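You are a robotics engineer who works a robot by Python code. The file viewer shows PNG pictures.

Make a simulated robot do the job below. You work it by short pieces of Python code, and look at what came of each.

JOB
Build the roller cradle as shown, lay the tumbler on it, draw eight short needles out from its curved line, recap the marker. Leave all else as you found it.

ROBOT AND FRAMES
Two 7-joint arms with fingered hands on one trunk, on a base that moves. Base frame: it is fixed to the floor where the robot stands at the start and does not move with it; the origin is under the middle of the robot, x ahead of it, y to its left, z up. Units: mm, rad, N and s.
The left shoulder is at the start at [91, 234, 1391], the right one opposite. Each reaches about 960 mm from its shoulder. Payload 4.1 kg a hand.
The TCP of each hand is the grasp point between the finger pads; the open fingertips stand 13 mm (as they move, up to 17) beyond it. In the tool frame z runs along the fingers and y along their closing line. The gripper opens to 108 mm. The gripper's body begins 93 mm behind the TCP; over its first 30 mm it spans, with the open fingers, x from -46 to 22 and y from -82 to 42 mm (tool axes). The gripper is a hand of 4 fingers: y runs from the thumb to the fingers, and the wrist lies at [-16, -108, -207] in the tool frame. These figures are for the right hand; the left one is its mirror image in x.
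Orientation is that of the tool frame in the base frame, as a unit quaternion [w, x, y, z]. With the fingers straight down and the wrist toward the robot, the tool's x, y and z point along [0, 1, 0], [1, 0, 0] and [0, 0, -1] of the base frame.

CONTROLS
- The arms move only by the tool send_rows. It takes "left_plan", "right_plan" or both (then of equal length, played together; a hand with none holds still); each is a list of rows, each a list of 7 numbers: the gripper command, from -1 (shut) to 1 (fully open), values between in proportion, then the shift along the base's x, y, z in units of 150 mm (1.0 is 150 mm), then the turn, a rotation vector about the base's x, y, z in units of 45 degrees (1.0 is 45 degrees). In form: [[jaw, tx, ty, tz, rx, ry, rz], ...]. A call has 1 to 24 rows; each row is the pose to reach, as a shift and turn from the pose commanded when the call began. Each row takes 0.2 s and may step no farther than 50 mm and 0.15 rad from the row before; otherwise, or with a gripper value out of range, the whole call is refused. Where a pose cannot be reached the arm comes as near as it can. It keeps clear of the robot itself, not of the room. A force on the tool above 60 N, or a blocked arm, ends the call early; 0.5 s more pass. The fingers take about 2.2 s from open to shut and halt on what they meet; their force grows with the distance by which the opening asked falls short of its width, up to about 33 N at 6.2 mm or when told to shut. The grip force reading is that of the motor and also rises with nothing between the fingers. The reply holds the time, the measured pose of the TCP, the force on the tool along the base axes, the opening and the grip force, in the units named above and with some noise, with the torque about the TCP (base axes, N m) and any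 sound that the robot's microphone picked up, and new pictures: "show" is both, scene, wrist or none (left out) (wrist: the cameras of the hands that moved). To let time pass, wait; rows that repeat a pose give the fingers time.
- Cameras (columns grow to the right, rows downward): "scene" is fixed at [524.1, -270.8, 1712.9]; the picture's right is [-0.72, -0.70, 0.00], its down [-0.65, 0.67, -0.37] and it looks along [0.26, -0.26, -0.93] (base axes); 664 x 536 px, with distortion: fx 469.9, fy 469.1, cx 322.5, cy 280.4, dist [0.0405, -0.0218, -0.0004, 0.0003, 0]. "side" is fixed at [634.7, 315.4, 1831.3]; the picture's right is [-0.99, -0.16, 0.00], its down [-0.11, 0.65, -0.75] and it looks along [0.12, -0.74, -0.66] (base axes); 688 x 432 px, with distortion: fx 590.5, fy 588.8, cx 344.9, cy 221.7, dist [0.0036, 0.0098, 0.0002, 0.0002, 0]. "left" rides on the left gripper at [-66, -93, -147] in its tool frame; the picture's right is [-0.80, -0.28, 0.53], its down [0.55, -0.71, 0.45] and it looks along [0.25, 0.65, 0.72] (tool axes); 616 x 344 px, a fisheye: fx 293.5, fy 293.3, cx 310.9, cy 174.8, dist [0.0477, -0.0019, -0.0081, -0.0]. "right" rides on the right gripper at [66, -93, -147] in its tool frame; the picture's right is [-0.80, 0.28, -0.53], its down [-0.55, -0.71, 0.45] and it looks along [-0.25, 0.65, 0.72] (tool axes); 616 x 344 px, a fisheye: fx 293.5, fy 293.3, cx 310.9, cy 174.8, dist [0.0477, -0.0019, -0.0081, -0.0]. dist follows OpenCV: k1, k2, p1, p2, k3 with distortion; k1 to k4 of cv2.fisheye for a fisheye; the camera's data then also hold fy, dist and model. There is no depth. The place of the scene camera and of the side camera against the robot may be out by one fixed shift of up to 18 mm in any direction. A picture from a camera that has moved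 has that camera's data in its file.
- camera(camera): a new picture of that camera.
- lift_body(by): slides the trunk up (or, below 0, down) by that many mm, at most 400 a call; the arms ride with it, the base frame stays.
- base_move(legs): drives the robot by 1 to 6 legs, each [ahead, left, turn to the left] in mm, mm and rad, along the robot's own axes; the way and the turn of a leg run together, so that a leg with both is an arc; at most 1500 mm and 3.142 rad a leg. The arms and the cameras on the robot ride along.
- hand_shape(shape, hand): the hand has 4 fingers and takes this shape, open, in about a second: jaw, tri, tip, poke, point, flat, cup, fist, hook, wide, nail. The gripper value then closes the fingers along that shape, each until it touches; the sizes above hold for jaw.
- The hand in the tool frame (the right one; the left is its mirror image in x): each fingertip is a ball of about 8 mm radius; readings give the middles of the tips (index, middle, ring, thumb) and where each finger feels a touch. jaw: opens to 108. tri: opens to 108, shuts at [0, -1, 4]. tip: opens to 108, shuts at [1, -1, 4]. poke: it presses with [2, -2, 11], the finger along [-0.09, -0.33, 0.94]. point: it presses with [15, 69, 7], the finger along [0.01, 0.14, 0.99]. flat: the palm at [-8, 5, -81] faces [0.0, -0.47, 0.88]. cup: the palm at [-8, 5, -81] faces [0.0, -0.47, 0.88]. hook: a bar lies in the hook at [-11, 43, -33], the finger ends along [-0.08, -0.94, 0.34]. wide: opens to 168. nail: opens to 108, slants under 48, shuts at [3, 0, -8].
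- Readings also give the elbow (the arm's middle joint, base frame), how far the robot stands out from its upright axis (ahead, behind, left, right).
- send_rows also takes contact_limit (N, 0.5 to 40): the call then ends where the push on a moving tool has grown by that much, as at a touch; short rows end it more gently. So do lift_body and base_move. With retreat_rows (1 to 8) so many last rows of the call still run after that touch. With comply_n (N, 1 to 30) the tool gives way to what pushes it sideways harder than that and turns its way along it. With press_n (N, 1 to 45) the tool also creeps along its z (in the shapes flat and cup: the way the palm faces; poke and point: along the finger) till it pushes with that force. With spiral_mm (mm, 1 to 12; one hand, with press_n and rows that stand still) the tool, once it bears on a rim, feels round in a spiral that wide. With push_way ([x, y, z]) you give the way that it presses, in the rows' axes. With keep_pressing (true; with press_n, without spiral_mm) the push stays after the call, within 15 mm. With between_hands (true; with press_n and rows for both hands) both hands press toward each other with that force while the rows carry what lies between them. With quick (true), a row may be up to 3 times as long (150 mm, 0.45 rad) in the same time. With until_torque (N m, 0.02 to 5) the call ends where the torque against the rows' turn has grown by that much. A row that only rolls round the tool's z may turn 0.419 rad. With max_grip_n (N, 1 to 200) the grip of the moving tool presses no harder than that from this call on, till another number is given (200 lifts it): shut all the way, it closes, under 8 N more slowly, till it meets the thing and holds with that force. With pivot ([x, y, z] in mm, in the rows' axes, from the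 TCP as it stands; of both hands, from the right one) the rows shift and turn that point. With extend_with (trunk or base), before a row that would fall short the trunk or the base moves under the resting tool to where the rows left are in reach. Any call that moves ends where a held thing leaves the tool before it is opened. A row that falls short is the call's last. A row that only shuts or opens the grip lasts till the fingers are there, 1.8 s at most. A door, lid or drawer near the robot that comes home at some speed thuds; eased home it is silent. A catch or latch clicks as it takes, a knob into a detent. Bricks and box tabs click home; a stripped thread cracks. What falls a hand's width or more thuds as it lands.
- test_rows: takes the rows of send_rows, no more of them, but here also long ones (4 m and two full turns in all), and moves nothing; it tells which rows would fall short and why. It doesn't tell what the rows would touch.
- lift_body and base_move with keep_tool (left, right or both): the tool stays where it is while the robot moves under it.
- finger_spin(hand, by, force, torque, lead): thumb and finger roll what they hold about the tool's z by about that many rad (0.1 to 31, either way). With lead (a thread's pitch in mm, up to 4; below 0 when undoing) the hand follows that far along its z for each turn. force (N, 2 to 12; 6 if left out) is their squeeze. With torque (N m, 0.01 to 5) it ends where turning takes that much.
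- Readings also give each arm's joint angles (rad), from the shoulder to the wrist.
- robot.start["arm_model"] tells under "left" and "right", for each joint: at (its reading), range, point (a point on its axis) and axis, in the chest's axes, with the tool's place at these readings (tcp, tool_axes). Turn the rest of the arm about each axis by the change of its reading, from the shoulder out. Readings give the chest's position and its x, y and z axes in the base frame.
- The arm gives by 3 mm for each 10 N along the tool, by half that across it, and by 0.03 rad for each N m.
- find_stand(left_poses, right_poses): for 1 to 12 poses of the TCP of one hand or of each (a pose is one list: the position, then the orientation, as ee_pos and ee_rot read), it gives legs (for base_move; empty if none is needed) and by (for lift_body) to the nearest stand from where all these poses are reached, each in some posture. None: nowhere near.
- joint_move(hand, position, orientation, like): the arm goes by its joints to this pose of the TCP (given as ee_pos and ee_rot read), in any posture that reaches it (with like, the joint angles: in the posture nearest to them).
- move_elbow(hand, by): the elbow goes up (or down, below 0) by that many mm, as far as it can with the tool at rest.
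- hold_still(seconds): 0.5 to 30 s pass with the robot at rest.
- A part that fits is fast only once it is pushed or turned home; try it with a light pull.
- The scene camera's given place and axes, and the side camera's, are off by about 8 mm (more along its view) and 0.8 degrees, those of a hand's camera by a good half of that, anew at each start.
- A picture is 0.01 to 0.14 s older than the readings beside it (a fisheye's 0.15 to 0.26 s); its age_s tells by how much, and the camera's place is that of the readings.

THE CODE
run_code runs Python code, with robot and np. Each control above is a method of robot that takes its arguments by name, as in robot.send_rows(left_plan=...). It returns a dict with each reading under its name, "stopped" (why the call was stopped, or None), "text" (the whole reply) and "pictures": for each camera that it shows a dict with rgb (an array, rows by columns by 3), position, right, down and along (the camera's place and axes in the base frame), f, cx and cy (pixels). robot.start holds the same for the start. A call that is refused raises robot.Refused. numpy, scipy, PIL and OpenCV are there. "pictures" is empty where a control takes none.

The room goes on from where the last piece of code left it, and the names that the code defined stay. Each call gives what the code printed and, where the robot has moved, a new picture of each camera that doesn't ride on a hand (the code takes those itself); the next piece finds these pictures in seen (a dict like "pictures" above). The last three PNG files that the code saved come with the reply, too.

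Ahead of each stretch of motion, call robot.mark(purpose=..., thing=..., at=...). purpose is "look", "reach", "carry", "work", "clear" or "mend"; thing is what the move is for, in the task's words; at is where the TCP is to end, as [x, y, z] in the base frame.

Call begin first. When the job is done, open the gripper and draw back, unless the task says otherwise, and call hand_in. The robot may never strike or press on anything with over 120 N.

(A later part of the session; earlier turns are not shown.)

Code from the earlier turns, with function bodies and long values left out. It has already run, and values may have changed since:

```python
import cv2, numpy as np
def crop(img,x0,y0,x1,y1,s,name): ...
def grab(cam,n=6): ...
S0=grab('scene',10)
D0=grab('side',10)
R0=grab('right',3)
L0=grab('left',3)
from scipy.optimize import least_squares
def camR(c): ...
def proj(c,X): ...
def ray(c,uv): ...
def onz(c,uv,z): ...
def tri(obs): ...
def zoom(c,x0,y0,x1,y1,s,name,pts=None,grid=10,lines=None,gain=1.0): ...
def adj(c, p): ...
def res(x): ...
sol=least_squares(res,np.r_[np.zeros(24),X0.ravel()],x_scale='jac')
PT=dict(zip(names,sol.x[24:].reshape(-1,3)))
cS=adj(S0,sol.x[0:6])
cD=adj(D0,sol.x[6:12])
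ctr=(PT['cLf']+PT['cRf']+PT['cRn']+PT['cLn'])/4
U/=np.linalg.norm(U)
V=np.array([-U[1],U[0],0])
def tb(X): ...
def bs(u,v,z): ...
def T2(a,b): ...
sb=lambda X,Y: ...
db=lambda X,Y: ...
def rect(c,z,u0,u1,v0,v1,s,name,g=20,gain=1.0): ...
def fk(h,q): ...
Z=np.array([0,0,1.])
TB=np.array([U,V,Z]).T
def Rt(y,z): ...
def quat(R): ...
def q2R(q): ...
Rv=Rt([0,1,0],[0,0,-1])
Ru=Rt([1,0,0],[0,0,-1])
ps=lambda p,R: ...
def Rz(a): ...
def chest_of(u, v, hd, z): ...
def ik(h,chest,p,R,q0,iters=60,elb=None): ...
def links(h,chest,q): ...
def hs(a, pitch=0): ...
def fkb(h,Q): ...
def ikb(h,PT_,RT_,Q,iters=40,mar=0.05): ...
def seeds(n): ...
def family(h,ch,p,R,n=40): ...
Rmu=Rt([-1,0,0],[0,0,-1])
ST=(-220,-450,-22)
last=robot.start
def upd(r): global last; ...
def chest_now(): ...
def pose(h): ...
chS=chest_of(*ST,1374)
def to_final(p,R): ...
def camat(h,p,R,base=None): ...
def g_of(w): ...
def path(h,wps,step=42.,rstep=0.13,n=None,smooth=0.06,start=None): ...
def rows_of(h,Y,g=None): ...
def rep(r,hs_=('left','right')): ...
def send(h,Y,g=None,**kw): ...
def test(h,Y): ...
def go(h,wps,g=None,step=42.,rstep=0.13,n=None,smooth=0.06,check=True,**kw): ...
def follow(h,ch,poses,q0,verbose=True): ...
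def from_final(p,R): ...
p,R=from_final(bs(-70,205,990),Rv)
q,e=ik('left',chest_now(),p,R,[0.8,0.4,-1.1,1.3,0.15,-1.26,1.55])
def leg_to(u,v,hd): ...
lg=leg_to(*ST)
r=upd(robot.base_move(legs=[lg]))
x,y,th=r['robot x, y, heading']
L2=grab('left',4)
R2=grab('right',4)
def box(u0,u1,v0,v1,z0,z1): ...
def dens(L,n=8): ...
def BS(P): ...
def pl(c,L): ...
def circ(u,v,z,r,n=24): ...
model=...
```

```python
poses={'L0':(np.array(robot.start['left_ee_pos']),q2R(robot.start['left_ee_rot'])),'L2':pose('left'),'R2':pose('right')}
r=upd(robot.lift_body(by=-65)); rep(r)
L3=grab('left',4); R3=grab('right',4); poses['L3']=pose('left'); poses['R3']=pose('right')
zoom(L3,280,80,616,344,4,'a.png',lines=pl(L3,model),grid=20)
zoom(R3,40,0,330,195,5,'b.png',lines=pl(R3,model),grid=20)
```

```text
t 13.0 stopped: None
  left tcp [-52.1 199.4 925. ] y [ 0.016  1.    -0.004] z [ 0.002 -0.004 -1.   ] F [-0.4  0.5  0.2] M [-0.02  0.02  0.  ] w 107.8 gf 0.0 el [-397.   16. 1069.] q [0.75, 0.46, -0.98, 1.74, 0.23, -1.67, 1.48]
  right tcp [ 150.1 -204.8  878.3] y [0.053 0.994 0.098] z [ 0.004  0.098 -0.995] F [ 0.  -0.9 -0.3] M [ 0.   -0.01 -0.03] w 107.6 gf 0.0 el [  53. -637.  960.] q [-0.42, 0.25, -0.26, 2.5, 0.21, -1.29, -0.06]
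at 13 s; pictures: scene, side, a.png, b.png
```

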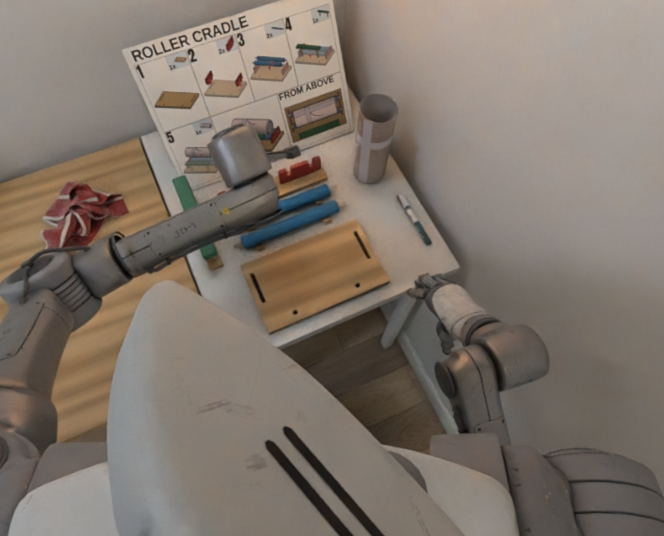

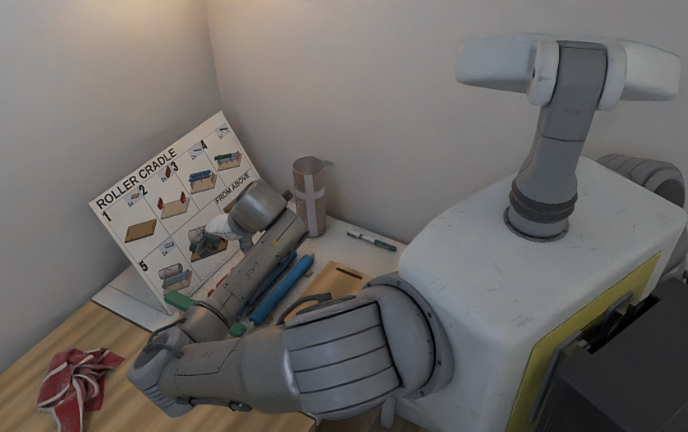

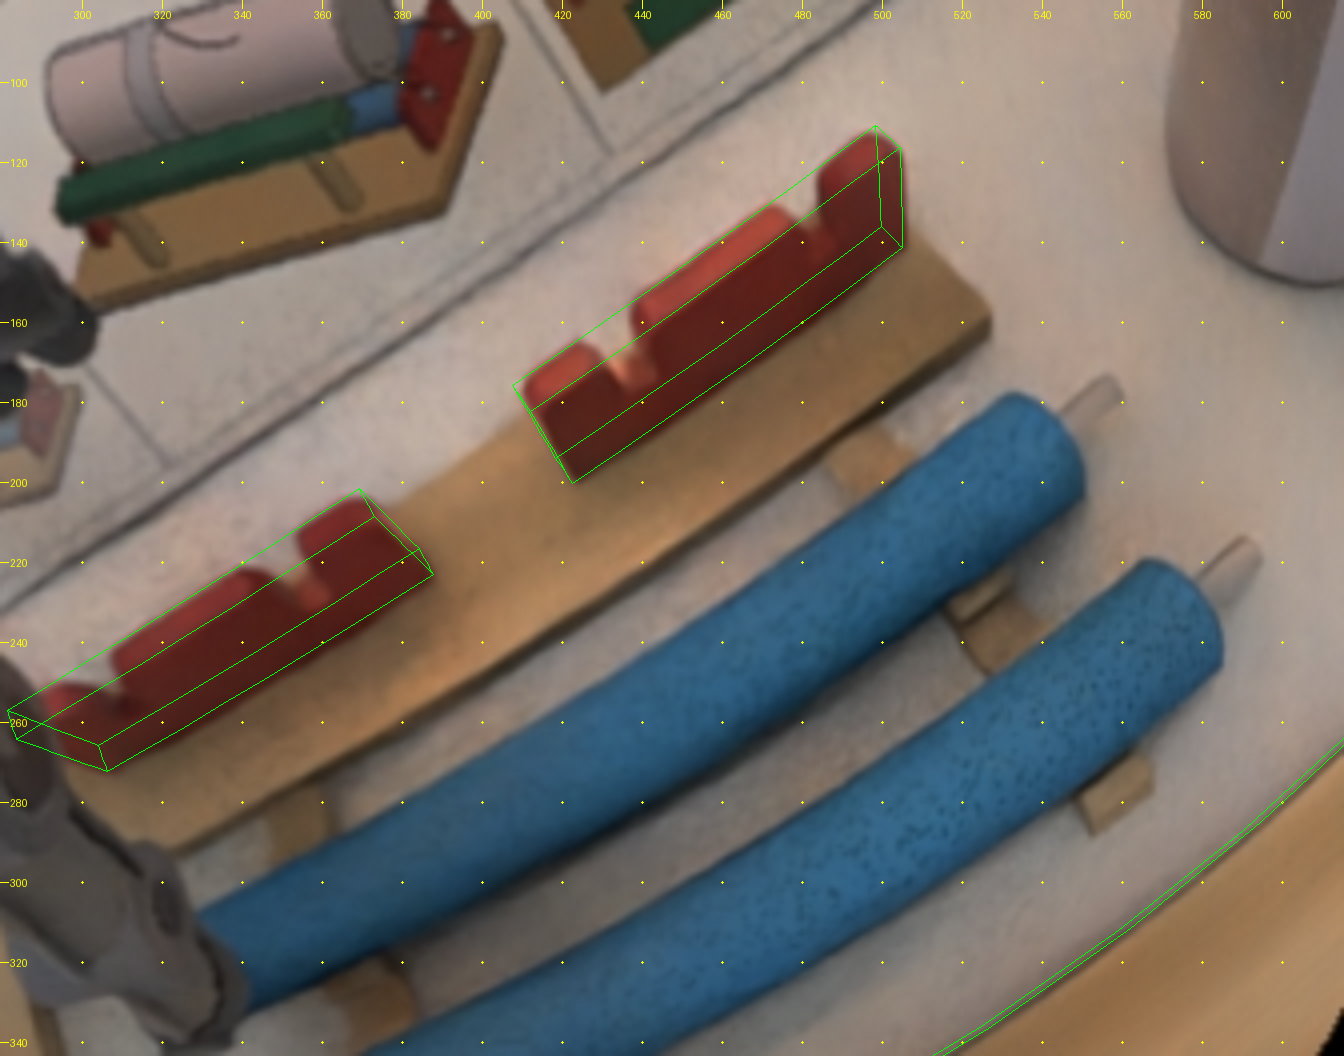

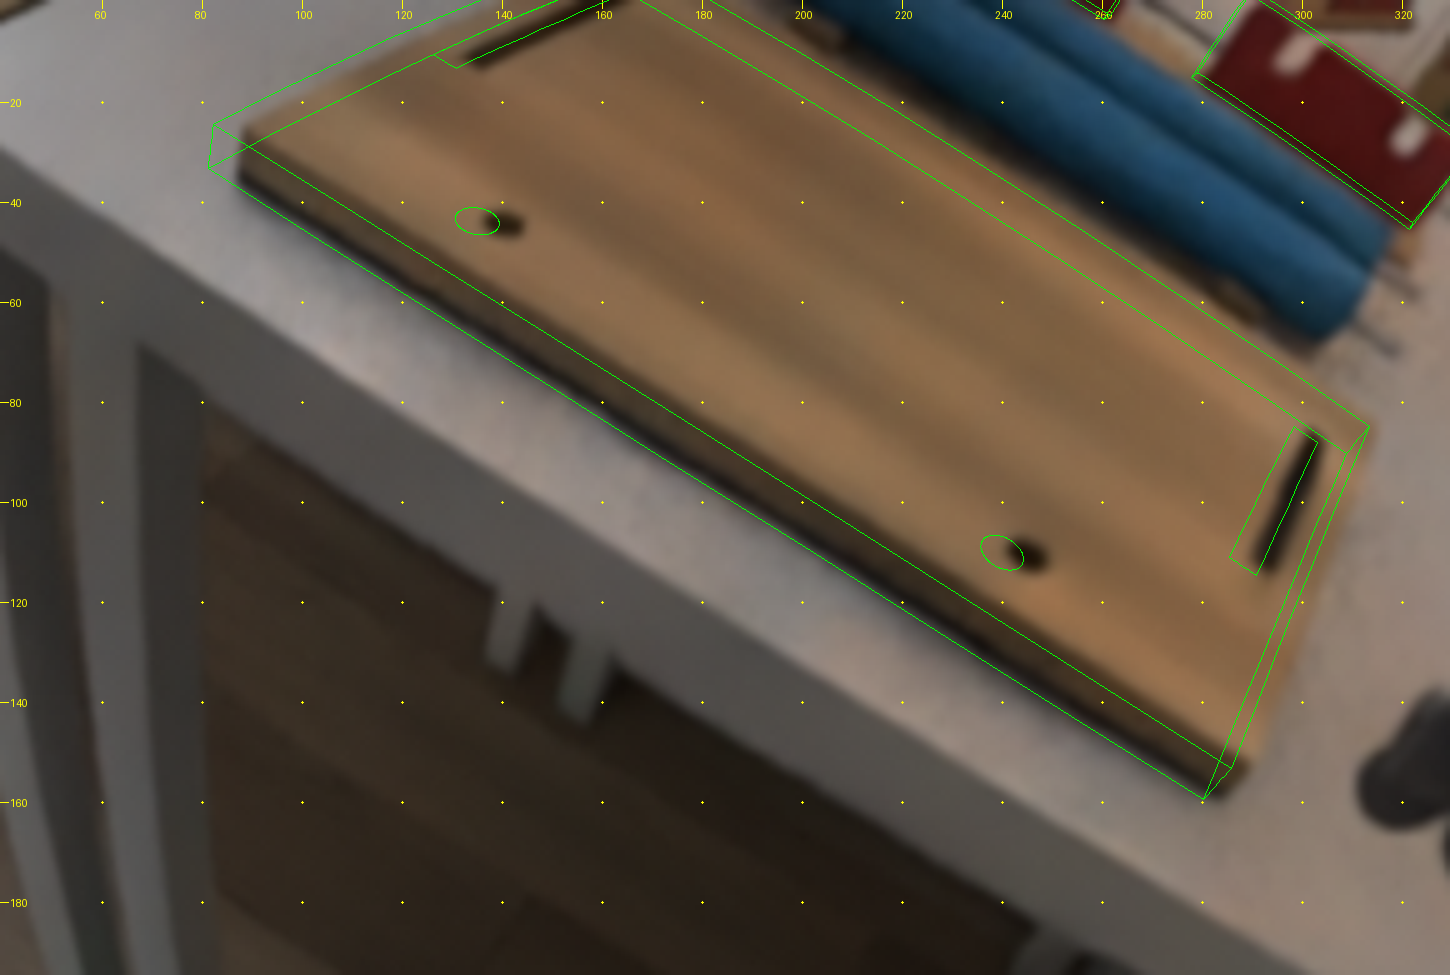

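```python
from scipy.ndimage import map_coordinates, gaussian_filter
IM={'S0':S0,'D0':D0,'L0':L0,'R0':R0,'L2':L2,'R2':R2,'L3':L3,'R3':R3}
def gray(c):
    if 'g' not in c: c['g']=c['rgb'].astype(np.float32).mean(2)
    return c['g']
def patch(c,X,a,b,h,st):
    t=np.arange(-h,h+1e-6,st); aa,bb=np.meshgrid(t,t); Pn=X+aa.reshape(-1,1)*a+bb.reshape(-1,1)*b
    p=proj(c,Pn); H,W=c['rgb'].shape[:2]
    if p[:,0].min()<1 or p[:,1].min()<1 or p[:,0].max()>W-2 or p[:,1].max()>H-2: return None
    return map_coordinates(gray(c),[p[:,1],p[:,0]],order=1).reshape(len(t),len(t)).astype(np.float32)
def match(cref,c,X,a,b,h=14,sr=9,st=0.5,blur=2):
    A=patch(cref,X,a,b,h,st); B=patch(c,X,a,b,h+sr,st)
    if A is None or B is None: return None
    A=gaussian_filter(A,blur); B=gaussian_filter(B,blur)
    M=cv2.matchTemplate(B,A,cv2.TM_CCOEFF_NORMED); j,i=np.unravel_index(M.argmax(),M.shape)
    if i in(0,M.shape[1]-1) or j in(0,M.shape[0]-1): return None
    di=(M[j,i-1]-M[j,i+1])/2/(M[j,i-1]-2*M[j,i]+M[j,i+1]); dj=(M[j-1,i]-M[j+1,i])/2/(M[j-1,i]-2*M[j,i]+M[j+1,i])
    X2=X+((i+di)*st-sr)*a+((j+dj)*st-sr)*b
    return proj(c,X2)[0],float(M.max())
cardO=BS([0,298.5,800.4])[0]; cb=TB@np.array([0,456.4-298.5,1063.8-800.4]); cb/=np.linalg.norm(cb)
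# card texture from the scene camera
aa,bb=np.meshgrid(np.arange(-175,232,1.),np.arange(5,300,1.)); Pn=cardO+aa.reshape(-1,1)*U+bb.reshape(-1,1)*cb
p=proj(cS,Pn); tex=map_coordinates(gray(S0),[p[:,1],p[:,0]],order=1).reshape(aa.shape).astype(np.float32)
cs=cv2.goodFeaturesToTrack(gaussian_filter(tex,1.5),70,0.03,20,blockSize=15)[:,0]
FE={}
for k,(i,j) in enumerate(cs):
    if i<30 and j<70: continue
    FE[f'c{k}']=(cardO+(i-175)*U+(j+5)*cb,U,cb,'card')
for n in ['holeL','holeR','slotLf','slotLn','slotRf','slotRn']: FE[n]=(PT[n],U,V,'board')
cur={k:v for k,v in IM.items()}; cur['S0']=cS; cur['D0']=cD
OBS={}
for n,(X,a,b,kind) in FE.items():
    OBS[n]={'S0':proj(cS,X)[0]}
    for k,c in cur.items():
        if k=='S0': continue
        m=match(cS,c,X,a,b,h=14 if kind=='card' else 9,sr=10)
        if m and m[1]>(0.9 if kind=='card' else 0.85): OBS[n][k]=m[0]
print({k:sum(k in o for o in OBS.values()) for k in cur})
print({n:list(OBS[n]) for n in FE if FE[n][3]=='board'})
```

```text
{'S0': 73, 'D0': 73, 'L0': 3, 'R0': 35, 'L2': 37, 'R2': 20, 'L3': 23, 'R3': 9}
{'holeL': ['S0', 'D0', 'L0', 'R0', 'R2', 'R3'], 'holeR': ['S0', 'D0', 'R2', 'R3'], 'slotLf': ['S0', 'D0', 'L0', 'R0', 'R2'], 'slotLn': ['S0', 'D0', 'L0', 'R0', 'R2', 'R3'], 'slotRf': ['S0', 'D0', 'R2', 'R3'], 'slotRn': ['S0', 'D0', 'R2', 'R3']}
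at 13 s; pictures: none, as the robot has not moved
```

```python
OBS['slotRf']['L2']=np.array([603.9,304.5])
PRE={'L0','R0'}
def corr(k,x,keys):
    c=IM[k]
    if k[0] in 'SD': return adj(c,x['SD'.index(k[0])*6:][:6])
    c=adj(c,x[12+'LR'.index(k[0])*6:][:6]); i=keys.index(k); c=adj(c,x[27+6*i:33+6*i])
    if k in PRE:
        R=Rz(x[26]); c['position']=R@c['position']+[x[24],x[25],0]
        for a in('right','down','along'): c[a]=R@c[a]
    return c
EXTRA=[]  # (function(cams,x)->residuals)
def bundle(x0=None,verbose=True):
    keys=[k for k in IM if k[0] in 'LR']; fn=[n for n in OBS if len(OBS[n])>=2]; nc=27+6*len(keys)
    idx={k:[i for i,n in enumerate(fn) if k in OBS[n]] for k in IM}; uv={k:np.array([OBS[fn[i]][k] for i in idx[k]]) for k in IM}
    bi=[i for i,n in enumerate(fn) if FE[n][3]=='board']; ci=[i for i,n in enumerate(fn) if FE[n][3]=='card']
    def res(x):
        X=x[nc+3:].reshape(-1,3); r=[]; cams={k:corr(k,x,keys) for k in IM}
        for k in IM:
            if len(idx[k]): r.append(((proj(cams[k],X[idx[k]])-uv[k])/0.3).ravel())
        r.append((X[bi,2]-X[bi,2].mean())/0.1)
        nrm=np.cross(U,cb)+x[nc]*U+x[nc+1]*cb; r.append(((X[ci]-cardO)@nrm-x[nc+2])/0.3)
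        r.append(x[:12]/np.tile([12,12,12,.01,.01,.01],2)); r.append(x[12:24]/np.tile([3,3,3,.006,.006,.006],2))
        r.append(x[24:27]/[2,2,.003]); r.append(x[27:nc]/np.tile([.3,.3,.3,.001,.001,.001],len(keys)))
        for f in EXTRA: r.append(f(cams,x))
        return np.concatenate(r)
    x=np.r_[np.zeros(nc+3),np.array([FE[n][0] for n in fn]).ravel()]
    x[:24]=sol.x[:24] if x0 is None else x0[:24]
    s=least_squares(res,x,loss='soft_l1',x_scale='jac',max_nfev=25)
    x=s.x; X=x[nc+3:].reshape(-1,3); cams={k:corr(k,x,keys) for k in IM}
    cov=np.linalg.inv(s.jac.T@s.jac); sd=np.sqrt(np.diag(cov))
    if verbose:
        np.set_printoptions(suppress=True,linewidth=170)
        print('cost',s.cost); print(x[:24].reshape(4,6).round(4)); print('sd',sd[12:24].round(4)); print('odo',x[24:27].round(4))
        print({k:round(float(np.median(np.linalg.norm(proj(cams[k],X[idx[k]])-uv[k],axis=1))),2) for k in IM if len(idx[k])})
        for i in bi: print(fn[i],tb(X[i]).round(1),sd[nc+3+3*i:nc+6+3*i].round(1))
    return x,cams,dict(zip(fn,X))
xb,CAM,PX=bundle()
def hc(c,h): return adj(c,xb[12:18] if h=='left' else xb[18:24])
for k,h,nm in(('L3','left','a.png'),('R3','right','b.png')):
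    p,R=poses[k]; tips=np.array(last[h+'_fingertips'])@R.T+p; c=hc(IM[k],h); Ls=[]
    for t in tips:
        d=t-c['position']; d/=np.linalg.norm(d); e1=np.cross(d,Z); e1/=np.linalg.norm(e1); e2=np.cross(d,e1)
        Ls.append(proj(c,[t+8*(e1*np.cos(a)+e2*np.sin(a)) for a in np.linspace(0,6.29,25)]))
    zoom(c,230,120,380,344,5,nm,lines=Ls,gain=1.6)
```

```text
cost 83.09734161770898
[[-10.3738  -4.2686   2.1691   0.0043  -0.001   -0.0065]
 [ -5.6204   4.9595  17.9093  -0.0004   0.0024   0.0075]
 [  5.5167  -1.4067  -1.1795   0.001   -0.0042   0.0017]
 [ -0.329   -0.3417  -6.516   -0.0065   0.0045  -0.0011]]
sd [3.6635 2.5121 2.8207 0.0032 0.0032 0.0025 2.3607 2.6696 3.5757 0.0032 0.0026 0.0027]
odo [ 1.6315 -2.191  -0.0001]
{'S0': 0.08, 'D0': 0.08, 'L0': 0.13, 'R0': 0.18, 'L2': 0.11, 'R2': 0.2, 'L3': 0.11, 'R3': 0.25}
holeL [-65.2 -62.6 815.5] [2.7 3.2 3. ]
holeR [ 74.2 -62.1 815.5] [2.6 3.  3. ]
slotLf [-113.7   52.1  815.5] [2.9 3.4 3. ]
slotLn [-114.3  -18.1  815.5] [2.8 3.3 3. ]
slotRf [122.5  52.3 815.5] [2.8 3.  3. ]
slotRn [123.4 -17.8 815.5] [2.7 3.  3. ]
at 13 s; pictures: a.png, b.png
```

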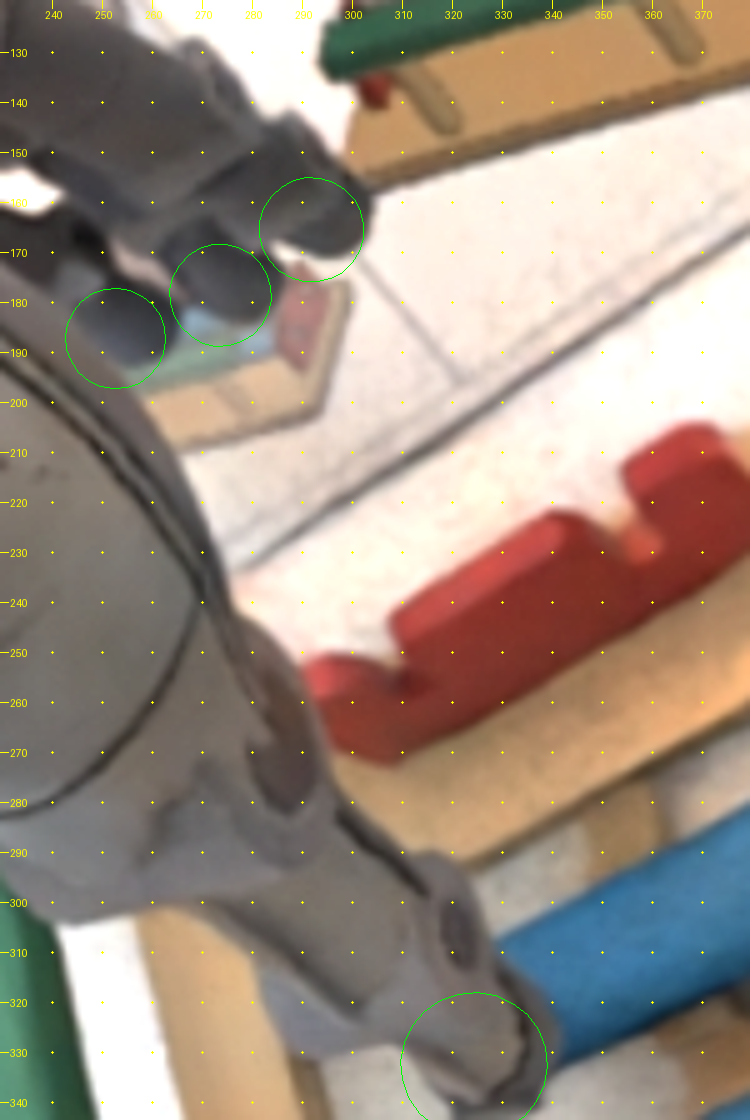

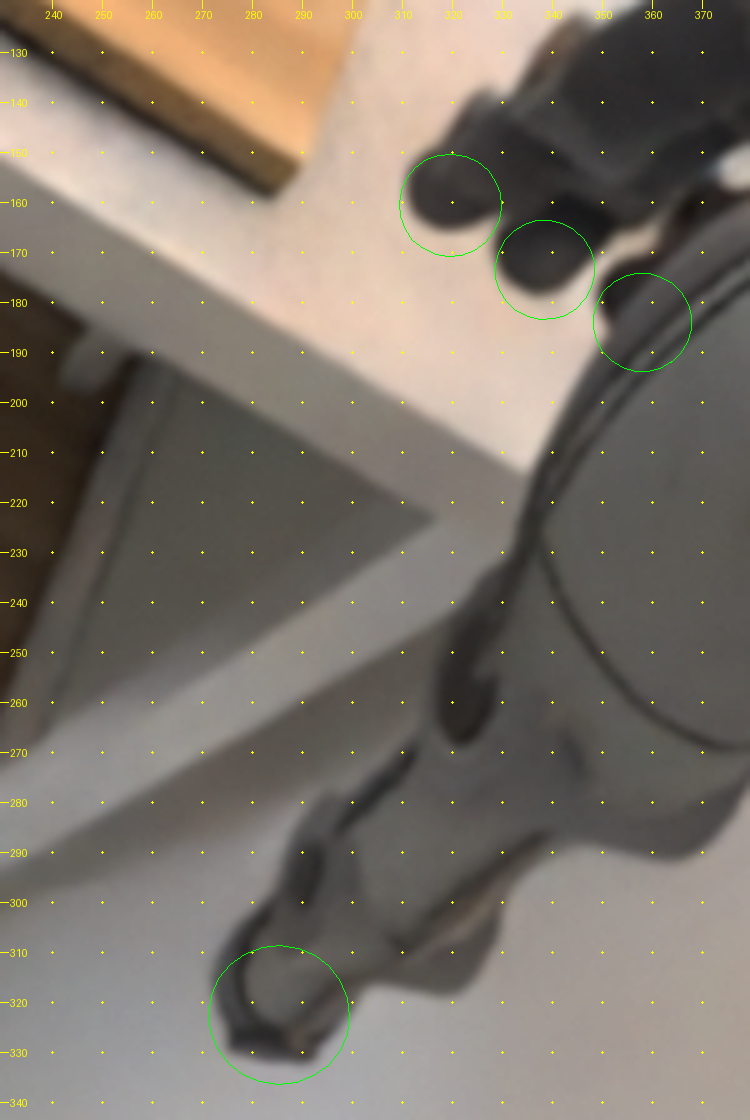

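```python
tipsL=np.array(last['left_fingertips'])@poses['L3'][1].T+poses['L3'][0]; tipsR=np.array(last['right_fingertips'])@poses['R3'][1].T+poses['R3'][0]
def ftip(cams,x):
    a=proj(adj(L3,x[12:18]),tipsL[[0,1,3]])-[[294.5,162],[274.5,175],[326,330]]
    b=proj(adj(R3,x[18:24]),tipsR[[0,1,3]])-[[320,156.5],[338.5,169],[286,318.5]]
    return np.r_[a.ravel(),b.ravel()]/2.5
EXTRA=[ftip]
xb,CAM,PX=bundle(xb)
ctr_old,U_old,V_old=ctr.copy(),U.copy(),V.copy()
def reframe():
    global ctr,U,V,TB,Rv,Ru,Rmu,ZB
    Un=PX['slotRf']+PX['slotRn']-PX['slotLf']-PX['slotLn']; Un[2]=0; U=Un/np.linalg.norm(Un); V=np.array([-U[1],U[0],0])
    m=(PX['slotRf']+PX['slotRn']+PX['slotLf']+PX['slotLn'])/4; ctr=m-19*V; ZB=m[2]; TB=np.array([U,V,Z]).T
    Rv=Rt([0,1,0],[0,0,-1]); Ru=Rt([1,0,0],[0,0,-1]); Rmu=Rt([-1,0,0],[0,0,-1])
    print('frame',ctr.round(1),np.degrees(np.arctan2(V[1],V[0])).round(2))
reframe()
cS,cD=CAM['S0'],CAM['D0']
for n,a,b in [('P1 earL',sb(400,333),db(445,565)),('P1 mid',sb(522,287),db(540,477)),('P1 earR',sb(645,244),db(636,388)),
 ('P2 earL',sb(822,178),db(760,262)),('P2 mid',sb(938,135),db(836,182)),('P2 earR',sb(1057,90),db(920,103)),('green far',sb(95,228),db(110,590)),('green near',sb(314,768),db(697,878)),('tum top',(378.5,107),(308,164))]: print(n,*T2(a,b))
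def mk_model(pv=235.5):
    return box(-120,-20,pv-4,pv+4,ZB,ZB+40)+box(20,120,pv-4,pv+4,ZB,ZB+40)+box(-135,135,-80,80,ZB-12,ZB)+box(-122.5,-115.5,-16,54,ZB,ZB)+box(115.5,122.5,-16,54,ZB,ZB)+[circ(-70,-61,ZB,5),circ(70,-61,ZB,5)]
model=mk_model(235)
zoom(L3,280,100,520,290,5,'a.png',lines=pl(CAM['L3'],model),grid=20)
zoom(R2,70,0,330,195,5,'b.png',lines=pl(CAM['R2'],model),grid=20)
rect(CAM['L3'],ZB,-140,150,90,300,4,'c.png');
```

```text
cost 85.0535464100284
[[-9.9017 -3.0845 -1.1456  0.0033 -0.0015 -0.0081]
 [-4.1757  5.356  12.8325 -0.0009  0.0019  0.006 ]
 [ 4.8148 -0.0151 -1.719  -0.0007 -0.0039  0.0012]
 [-0.6658  1.5995 -8.2492 -0.0057  0.0031 -0.002 ]]
sd [1.1079 1.0887 1.825  0.003  0.003  0.0021 1.0255 1.3747 1.8625 0.0028 0.0022 0.0022]
odo [ 1.0328 -1.3899  0.0001]
{'S0': 0.08, 'D0': 0.08, 'L0': 0.17, 'R0': 0.17, 'L2': 0.1, 'R2': 0.2, 'L3': 0.11, 'R3': 0.25}
holeL [-66.2 -64.6 814.5] [1.3 1.1 1.9]
holeR [ 73.7 -63.9 814.5] [1.2 1.  1.9]
slotLf [-115.    50.3  814.5] [1.5 1.1 1.9]
slotLn [-115.5  -20.   814.5] [1.4 1.2 1.9]
slotRf [121.9  50.8 814.5] [1.4 1.1 1.9]
slotRn [123.  -19.5 814.5] [1.3 1.1 1.9]
frame [ 809.2 -522.7  814.5] -20.95
P1 earL [-109.1  237.9  852.6] [array([-0.1, -0.3]), array([0.2, 0.2])]
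P1 mid [-69.5 237.7 851.8] [array([0. , 0.1]), array([-0.1, -0.1])]
P1 earR [-29.7 235.1 853.6] [array([0.1, 0.2]), array([-0.2, -0.1])]
P2 earL [ 29.2 235.3 853.6] [array([0.1, 0.1]), array([-0.1, -0.1])]
P2 mid [ 68.6 236.3 852.7] [array([-0. , -0.1]), array([0.1, 0.1])]
P2 earR [109.  234.9 853.9] [array([0.1, 0.2]), array([-0.1, -0.1])]
green far [-180.   286.3  884.8] [array([-0. , -0.1]), array([0., 0.])]
green near [-180.1   92.7  885.5] [array([-0.1, -0.2]), array([0.2, 0.1])]
tum top [ 220.6  187.2 1005.2] [array([0. , 0.1]), array([-0.1, -0.1])]
at 13 s; pictures: a.png, b.png, c.png
```

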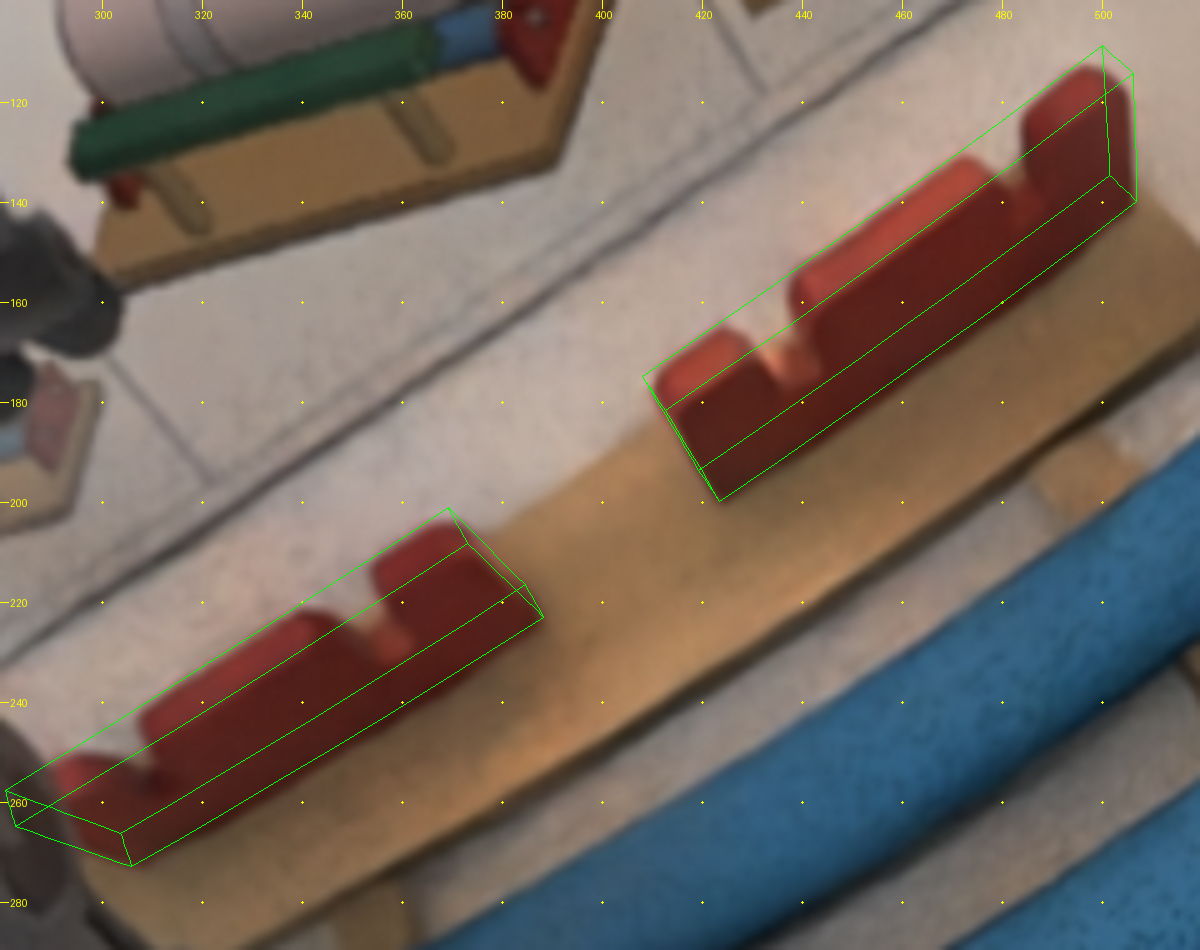

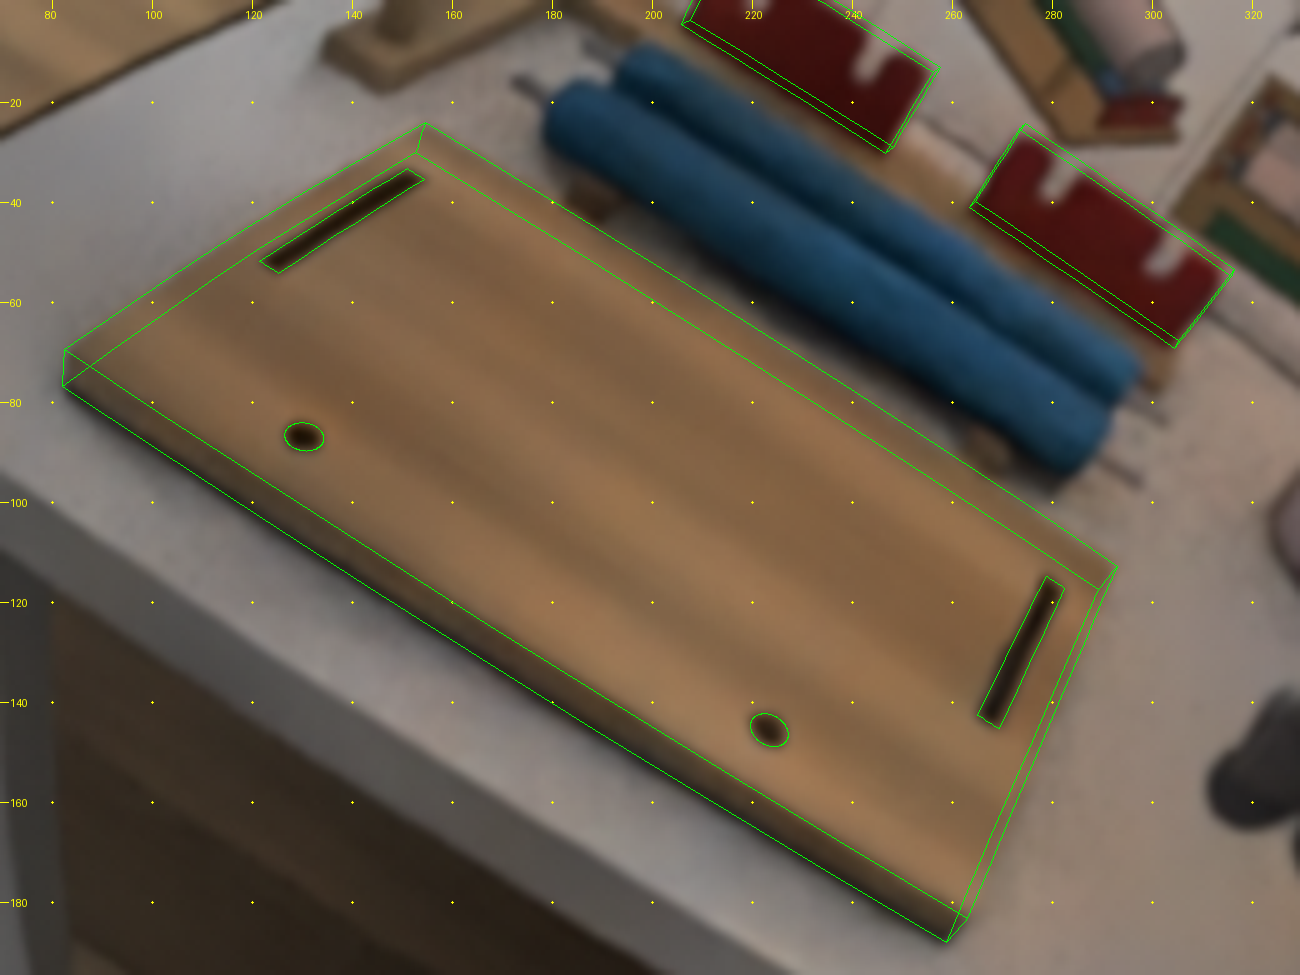

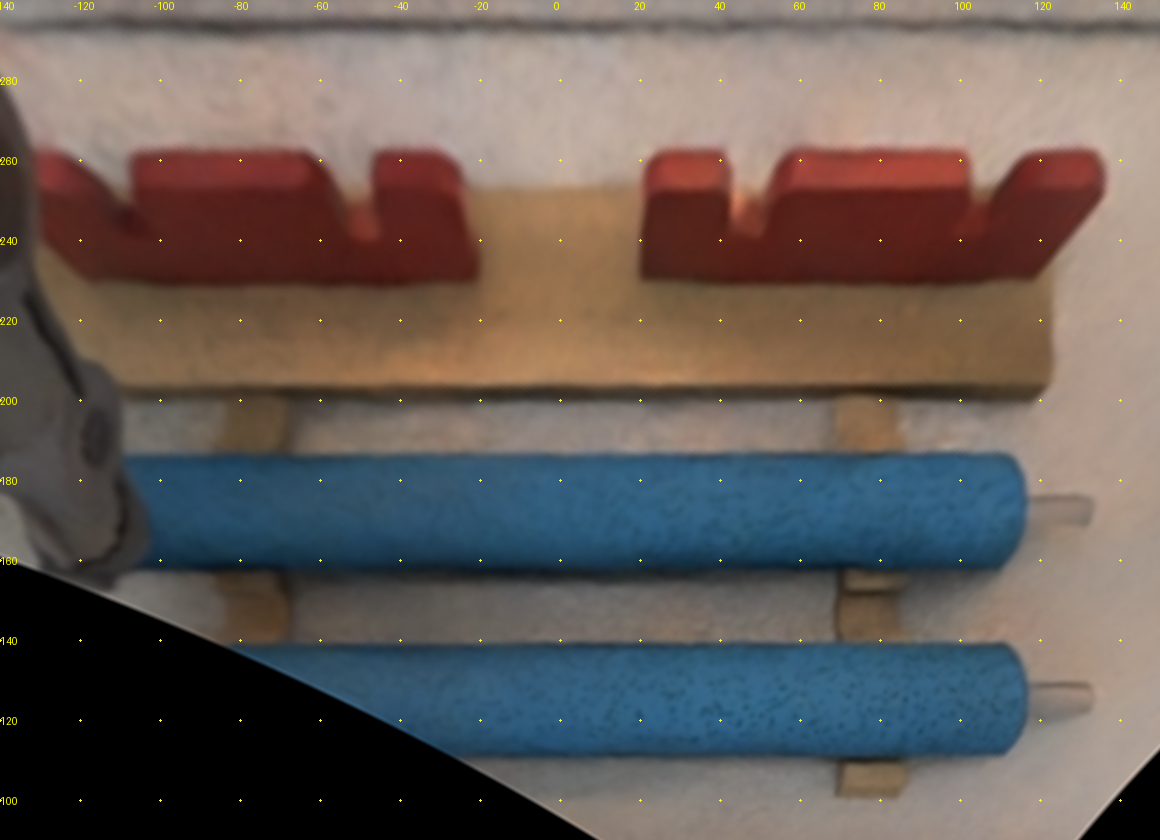

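```python
def B(u,v,z): return BS([u,v,z])[0]
def mark(purpose,thing,p): robot.mark(purpose=purpose,thing=thing,at=[float(a) for a in p])
def snap(h,name,n=3):
    c=grab(h,n); IM[name]=c; poses[name]=pose(h); return hc(c,h)
tgt=B(-64,235,ZB+20.5)
mark('reach','first red end plate',tgt)
Y=path('left',[(B(-64,234,885),Rv),(tgt,Rv)],n=9)
g=np.maximum(g_of(40),np.linspace(0.6,-1.6,9))
if test('left',Y): r=send('left',Y,g)
print(r['left_fingertips'])
c=snap('left','L4')
zoom(c,160,60,616,344,3,'a.png',lines=pl(c,model),grid=20)
```

```text
test: every row is in reach
t 15.1 stopped: None
  left tcp [-63.5 234.9 835.6] y [0.004 1.    0.003] z [-0.001  0.003 -1.   ] F [ 0.6 -0.4 -0.3] M [ 0.01 -0.01  0.01] w 40.1 gf 0.1 el [-400.    4. 1052.] q [0.7, 0.43, -1.03, 1.48, 0.17, -1.42, 1.5]
   ["left joints allow a turn about the tool's z of: [1.396, -1.571]"]
[[-7.8, 28.6, 4.2], [9.8, 27.5, 4.4], [27.2, 28.0, -0.3], [2.4, -26.9, 3.0]]
at 15 s; pictures: scene, side, a.png
```

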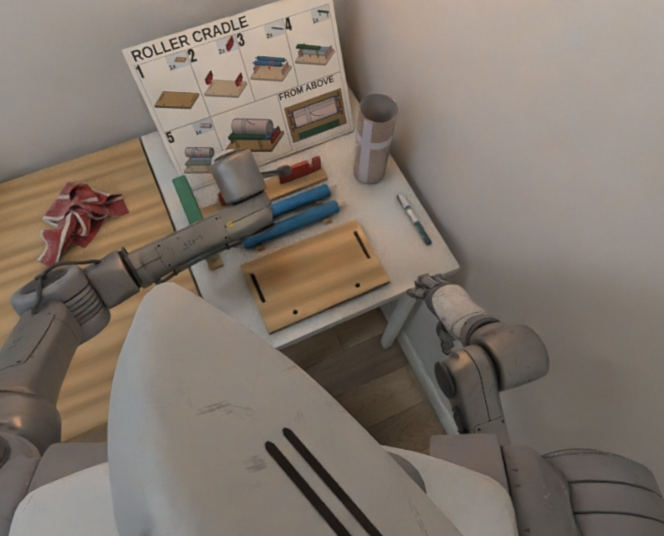

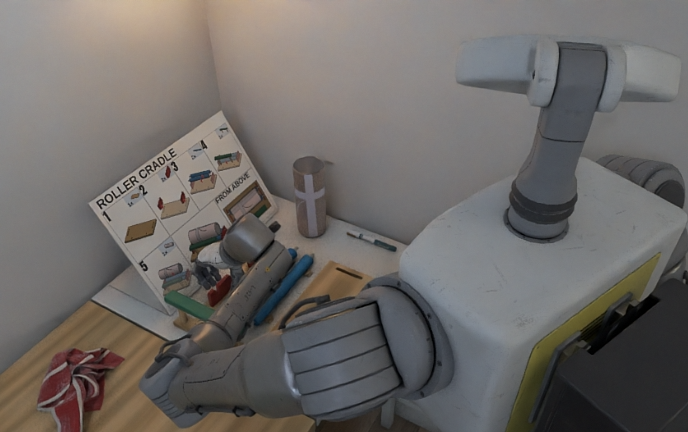

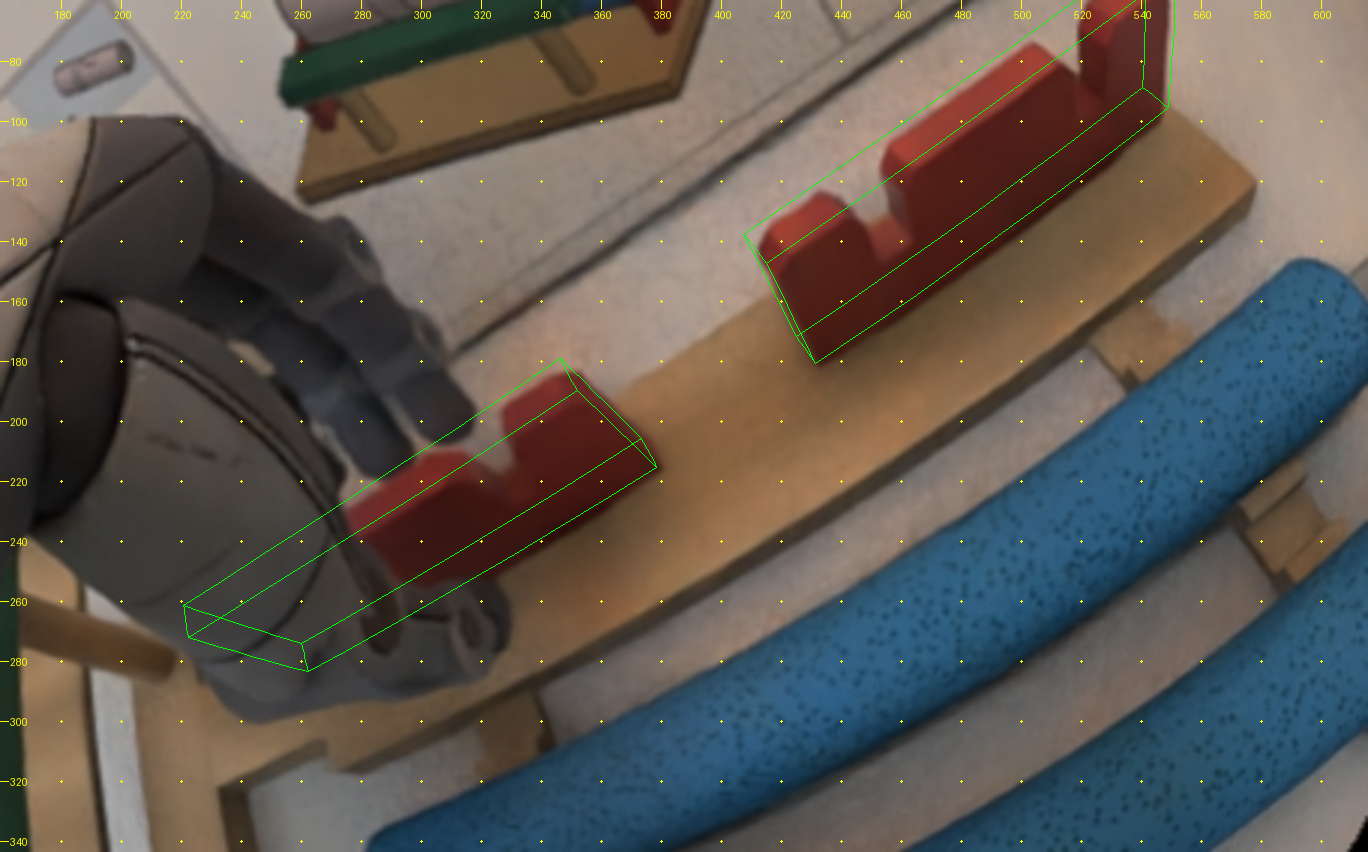

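```python
def still(h,g,n=1,**kw): return send(h,np.zeros((n,6)),g,**kw)
r=still('left',-1.0,1)
print(r['left_fingertips'])
c=snap('left','L5')
zoom(c,220,140,420,320,6,'a.png',lines=pl(c,model),grid=20,gain=1.4)
```

```text
t 17.4 stopped: None
  left tcp [-63.9 235.  835.5] y [0.007 1.    0.002] z [ 0.001  0.002 -1.   ] F [ 0.3  1.5 -0.9] M [ 0.06 -0.01 -0.05] w 2.0 gf 33.3 el [-400.    0. 1048.] q [0.7, 0.43, -1.03, 1.48, 0.17, -1.42, 1.5]
   ['left_mean force: [0.36, -0.05, 0.17]', 'left_touch: [[-9.1, 1.1, 3.8], [10.2, 0.5, 2.6], [27.5, 0.7, 0.0], [0.0, -7.4, 1.7]]', 'right_mean force: [0.11, 0.04, -0.13]', "left joints allow a turn about the tool's z of: [1.396, -1.571]"]
[[-9.5, 6.4, 3.7], [10.5, 6.2, 3.1], [27.4, 6.4, -0.1], [-1.2, -11.7, 2.2]]
at 17 s; pictures: scene, side, a.png
```

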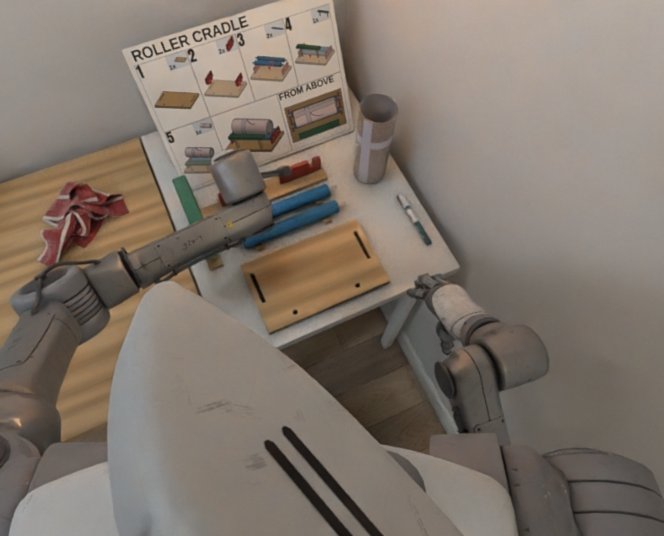

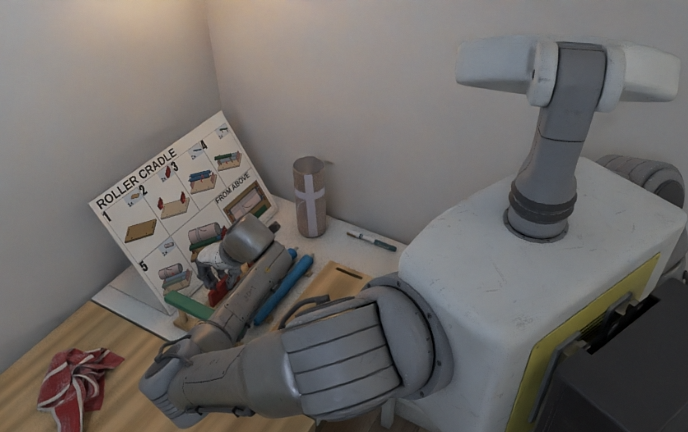

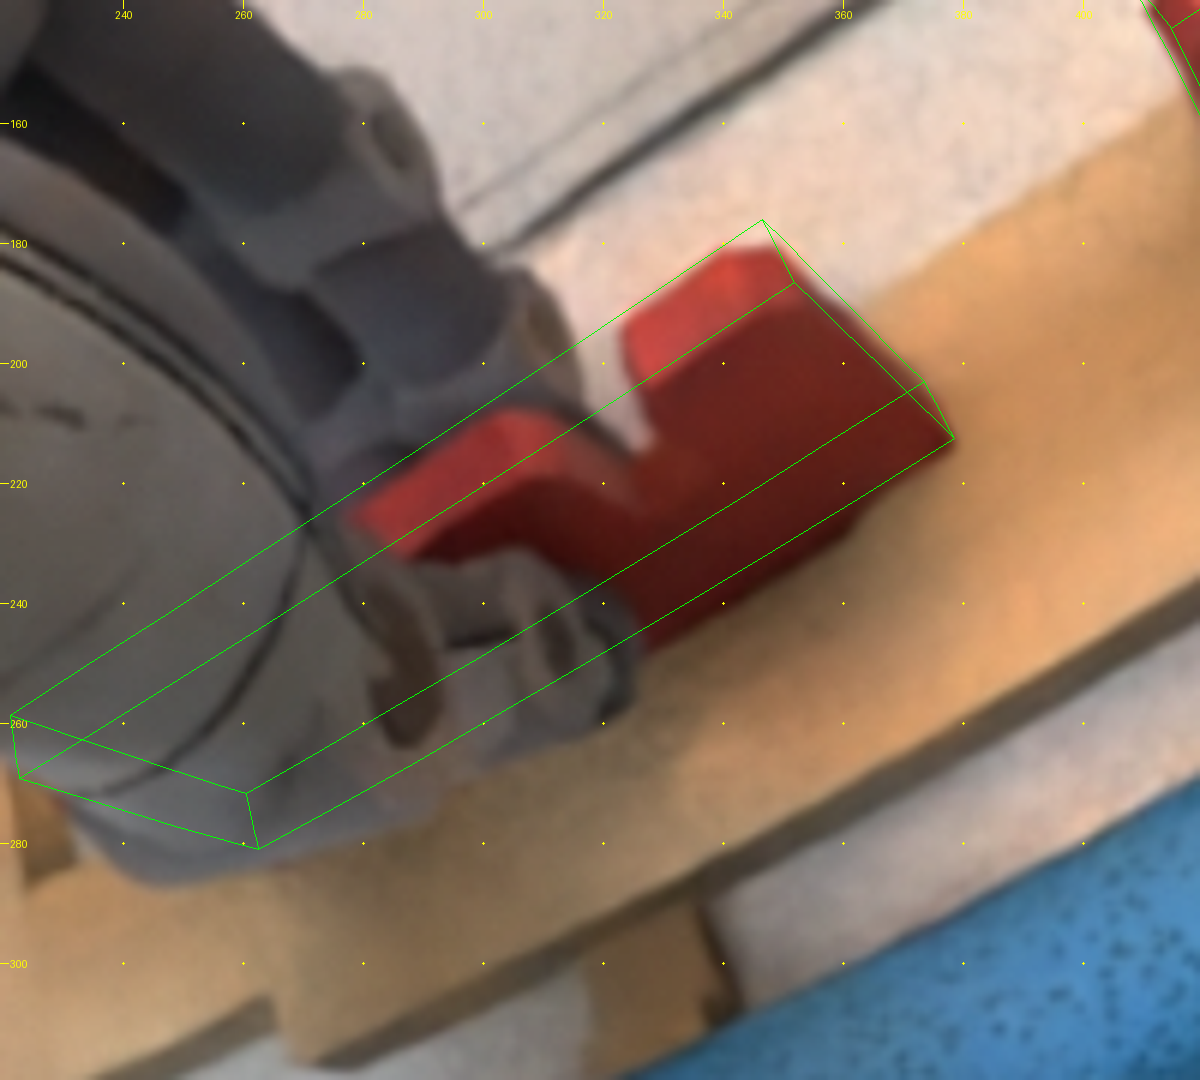

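```python
p,R=pose('left'); tgt=B(-115.7,13,860)
mark('carry','first red end plate',B(-115.7,13,835))
Y=path('left',[(p+[0,0,22],R),(p+[0,0,60]+TB@[-3,-15,0],R),(B(-108,50,900),Rt([1,0.15,0],[0,0,-1])),(B(-115.7,13,880),Ru),(tgt,Ru)],n=22,smooth=0.03)
Y=np.vstack([[0,0,4,0,0,0],[0,0,11,0,0,0],Y[1:]]); print(Y[:5].round(1))
if test('left',Y): r=send('left',Y)
print(r['left_fingertips'])
c=snap('left','L6'); cr=snap('right','R6')
zoom(c,160,60,616,344,3,'a.png',lines=pl(c,model),grid=20,gain=1.3)
zoom(cr,40,0,330,195,4,'b.png',lines=pl(cr,model),grid=20,gain=1.3)
```

```text
[[  0.    0.    4.    0.    0.    0. ]
 [  0.    0.   11.    0.    0.    0. ]
 [ -4.5   2.8  32.    0.   -0.   -0. ]
 [-12.7   8.2  53.2   0.   -0.   -0. ]
 [-21.9  14.3  59.9   0.   -0.   -0.1]]
test: every row is in reach
t 22.5 stopped: None
  left tcp [-115.8   13.2  858.4] y [ 1.    -0.001 -0.001] z [-0.001  0.004 -1.   ] F [ 0.1 -0.3  0.3] M [-0.03  0.02 -0.03] w 0.9 gf 33.2 el [-563.   21. 1129.] q [0.68, 0.91, -1.34, 2.17, 0.63, -0.78, 0.36]
   ['left_touch: [[-8.5, 1.0, 5.0], [9.8, 0.3, 4.5], [26.9, 0.0, 0.0], [0.0, -6.3, 1.4]]', "left joints allow a turn about the tool's z of: [4.538, -2.094]"]
[[-9.5, 6.4, 3.7], [9.7, 6.1, 4.2], [27.4, 5.2, 0.1], [-1.2, -11.7, 2.2]]
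at 23 s; pictures: scene, side, a.png, b.png
```

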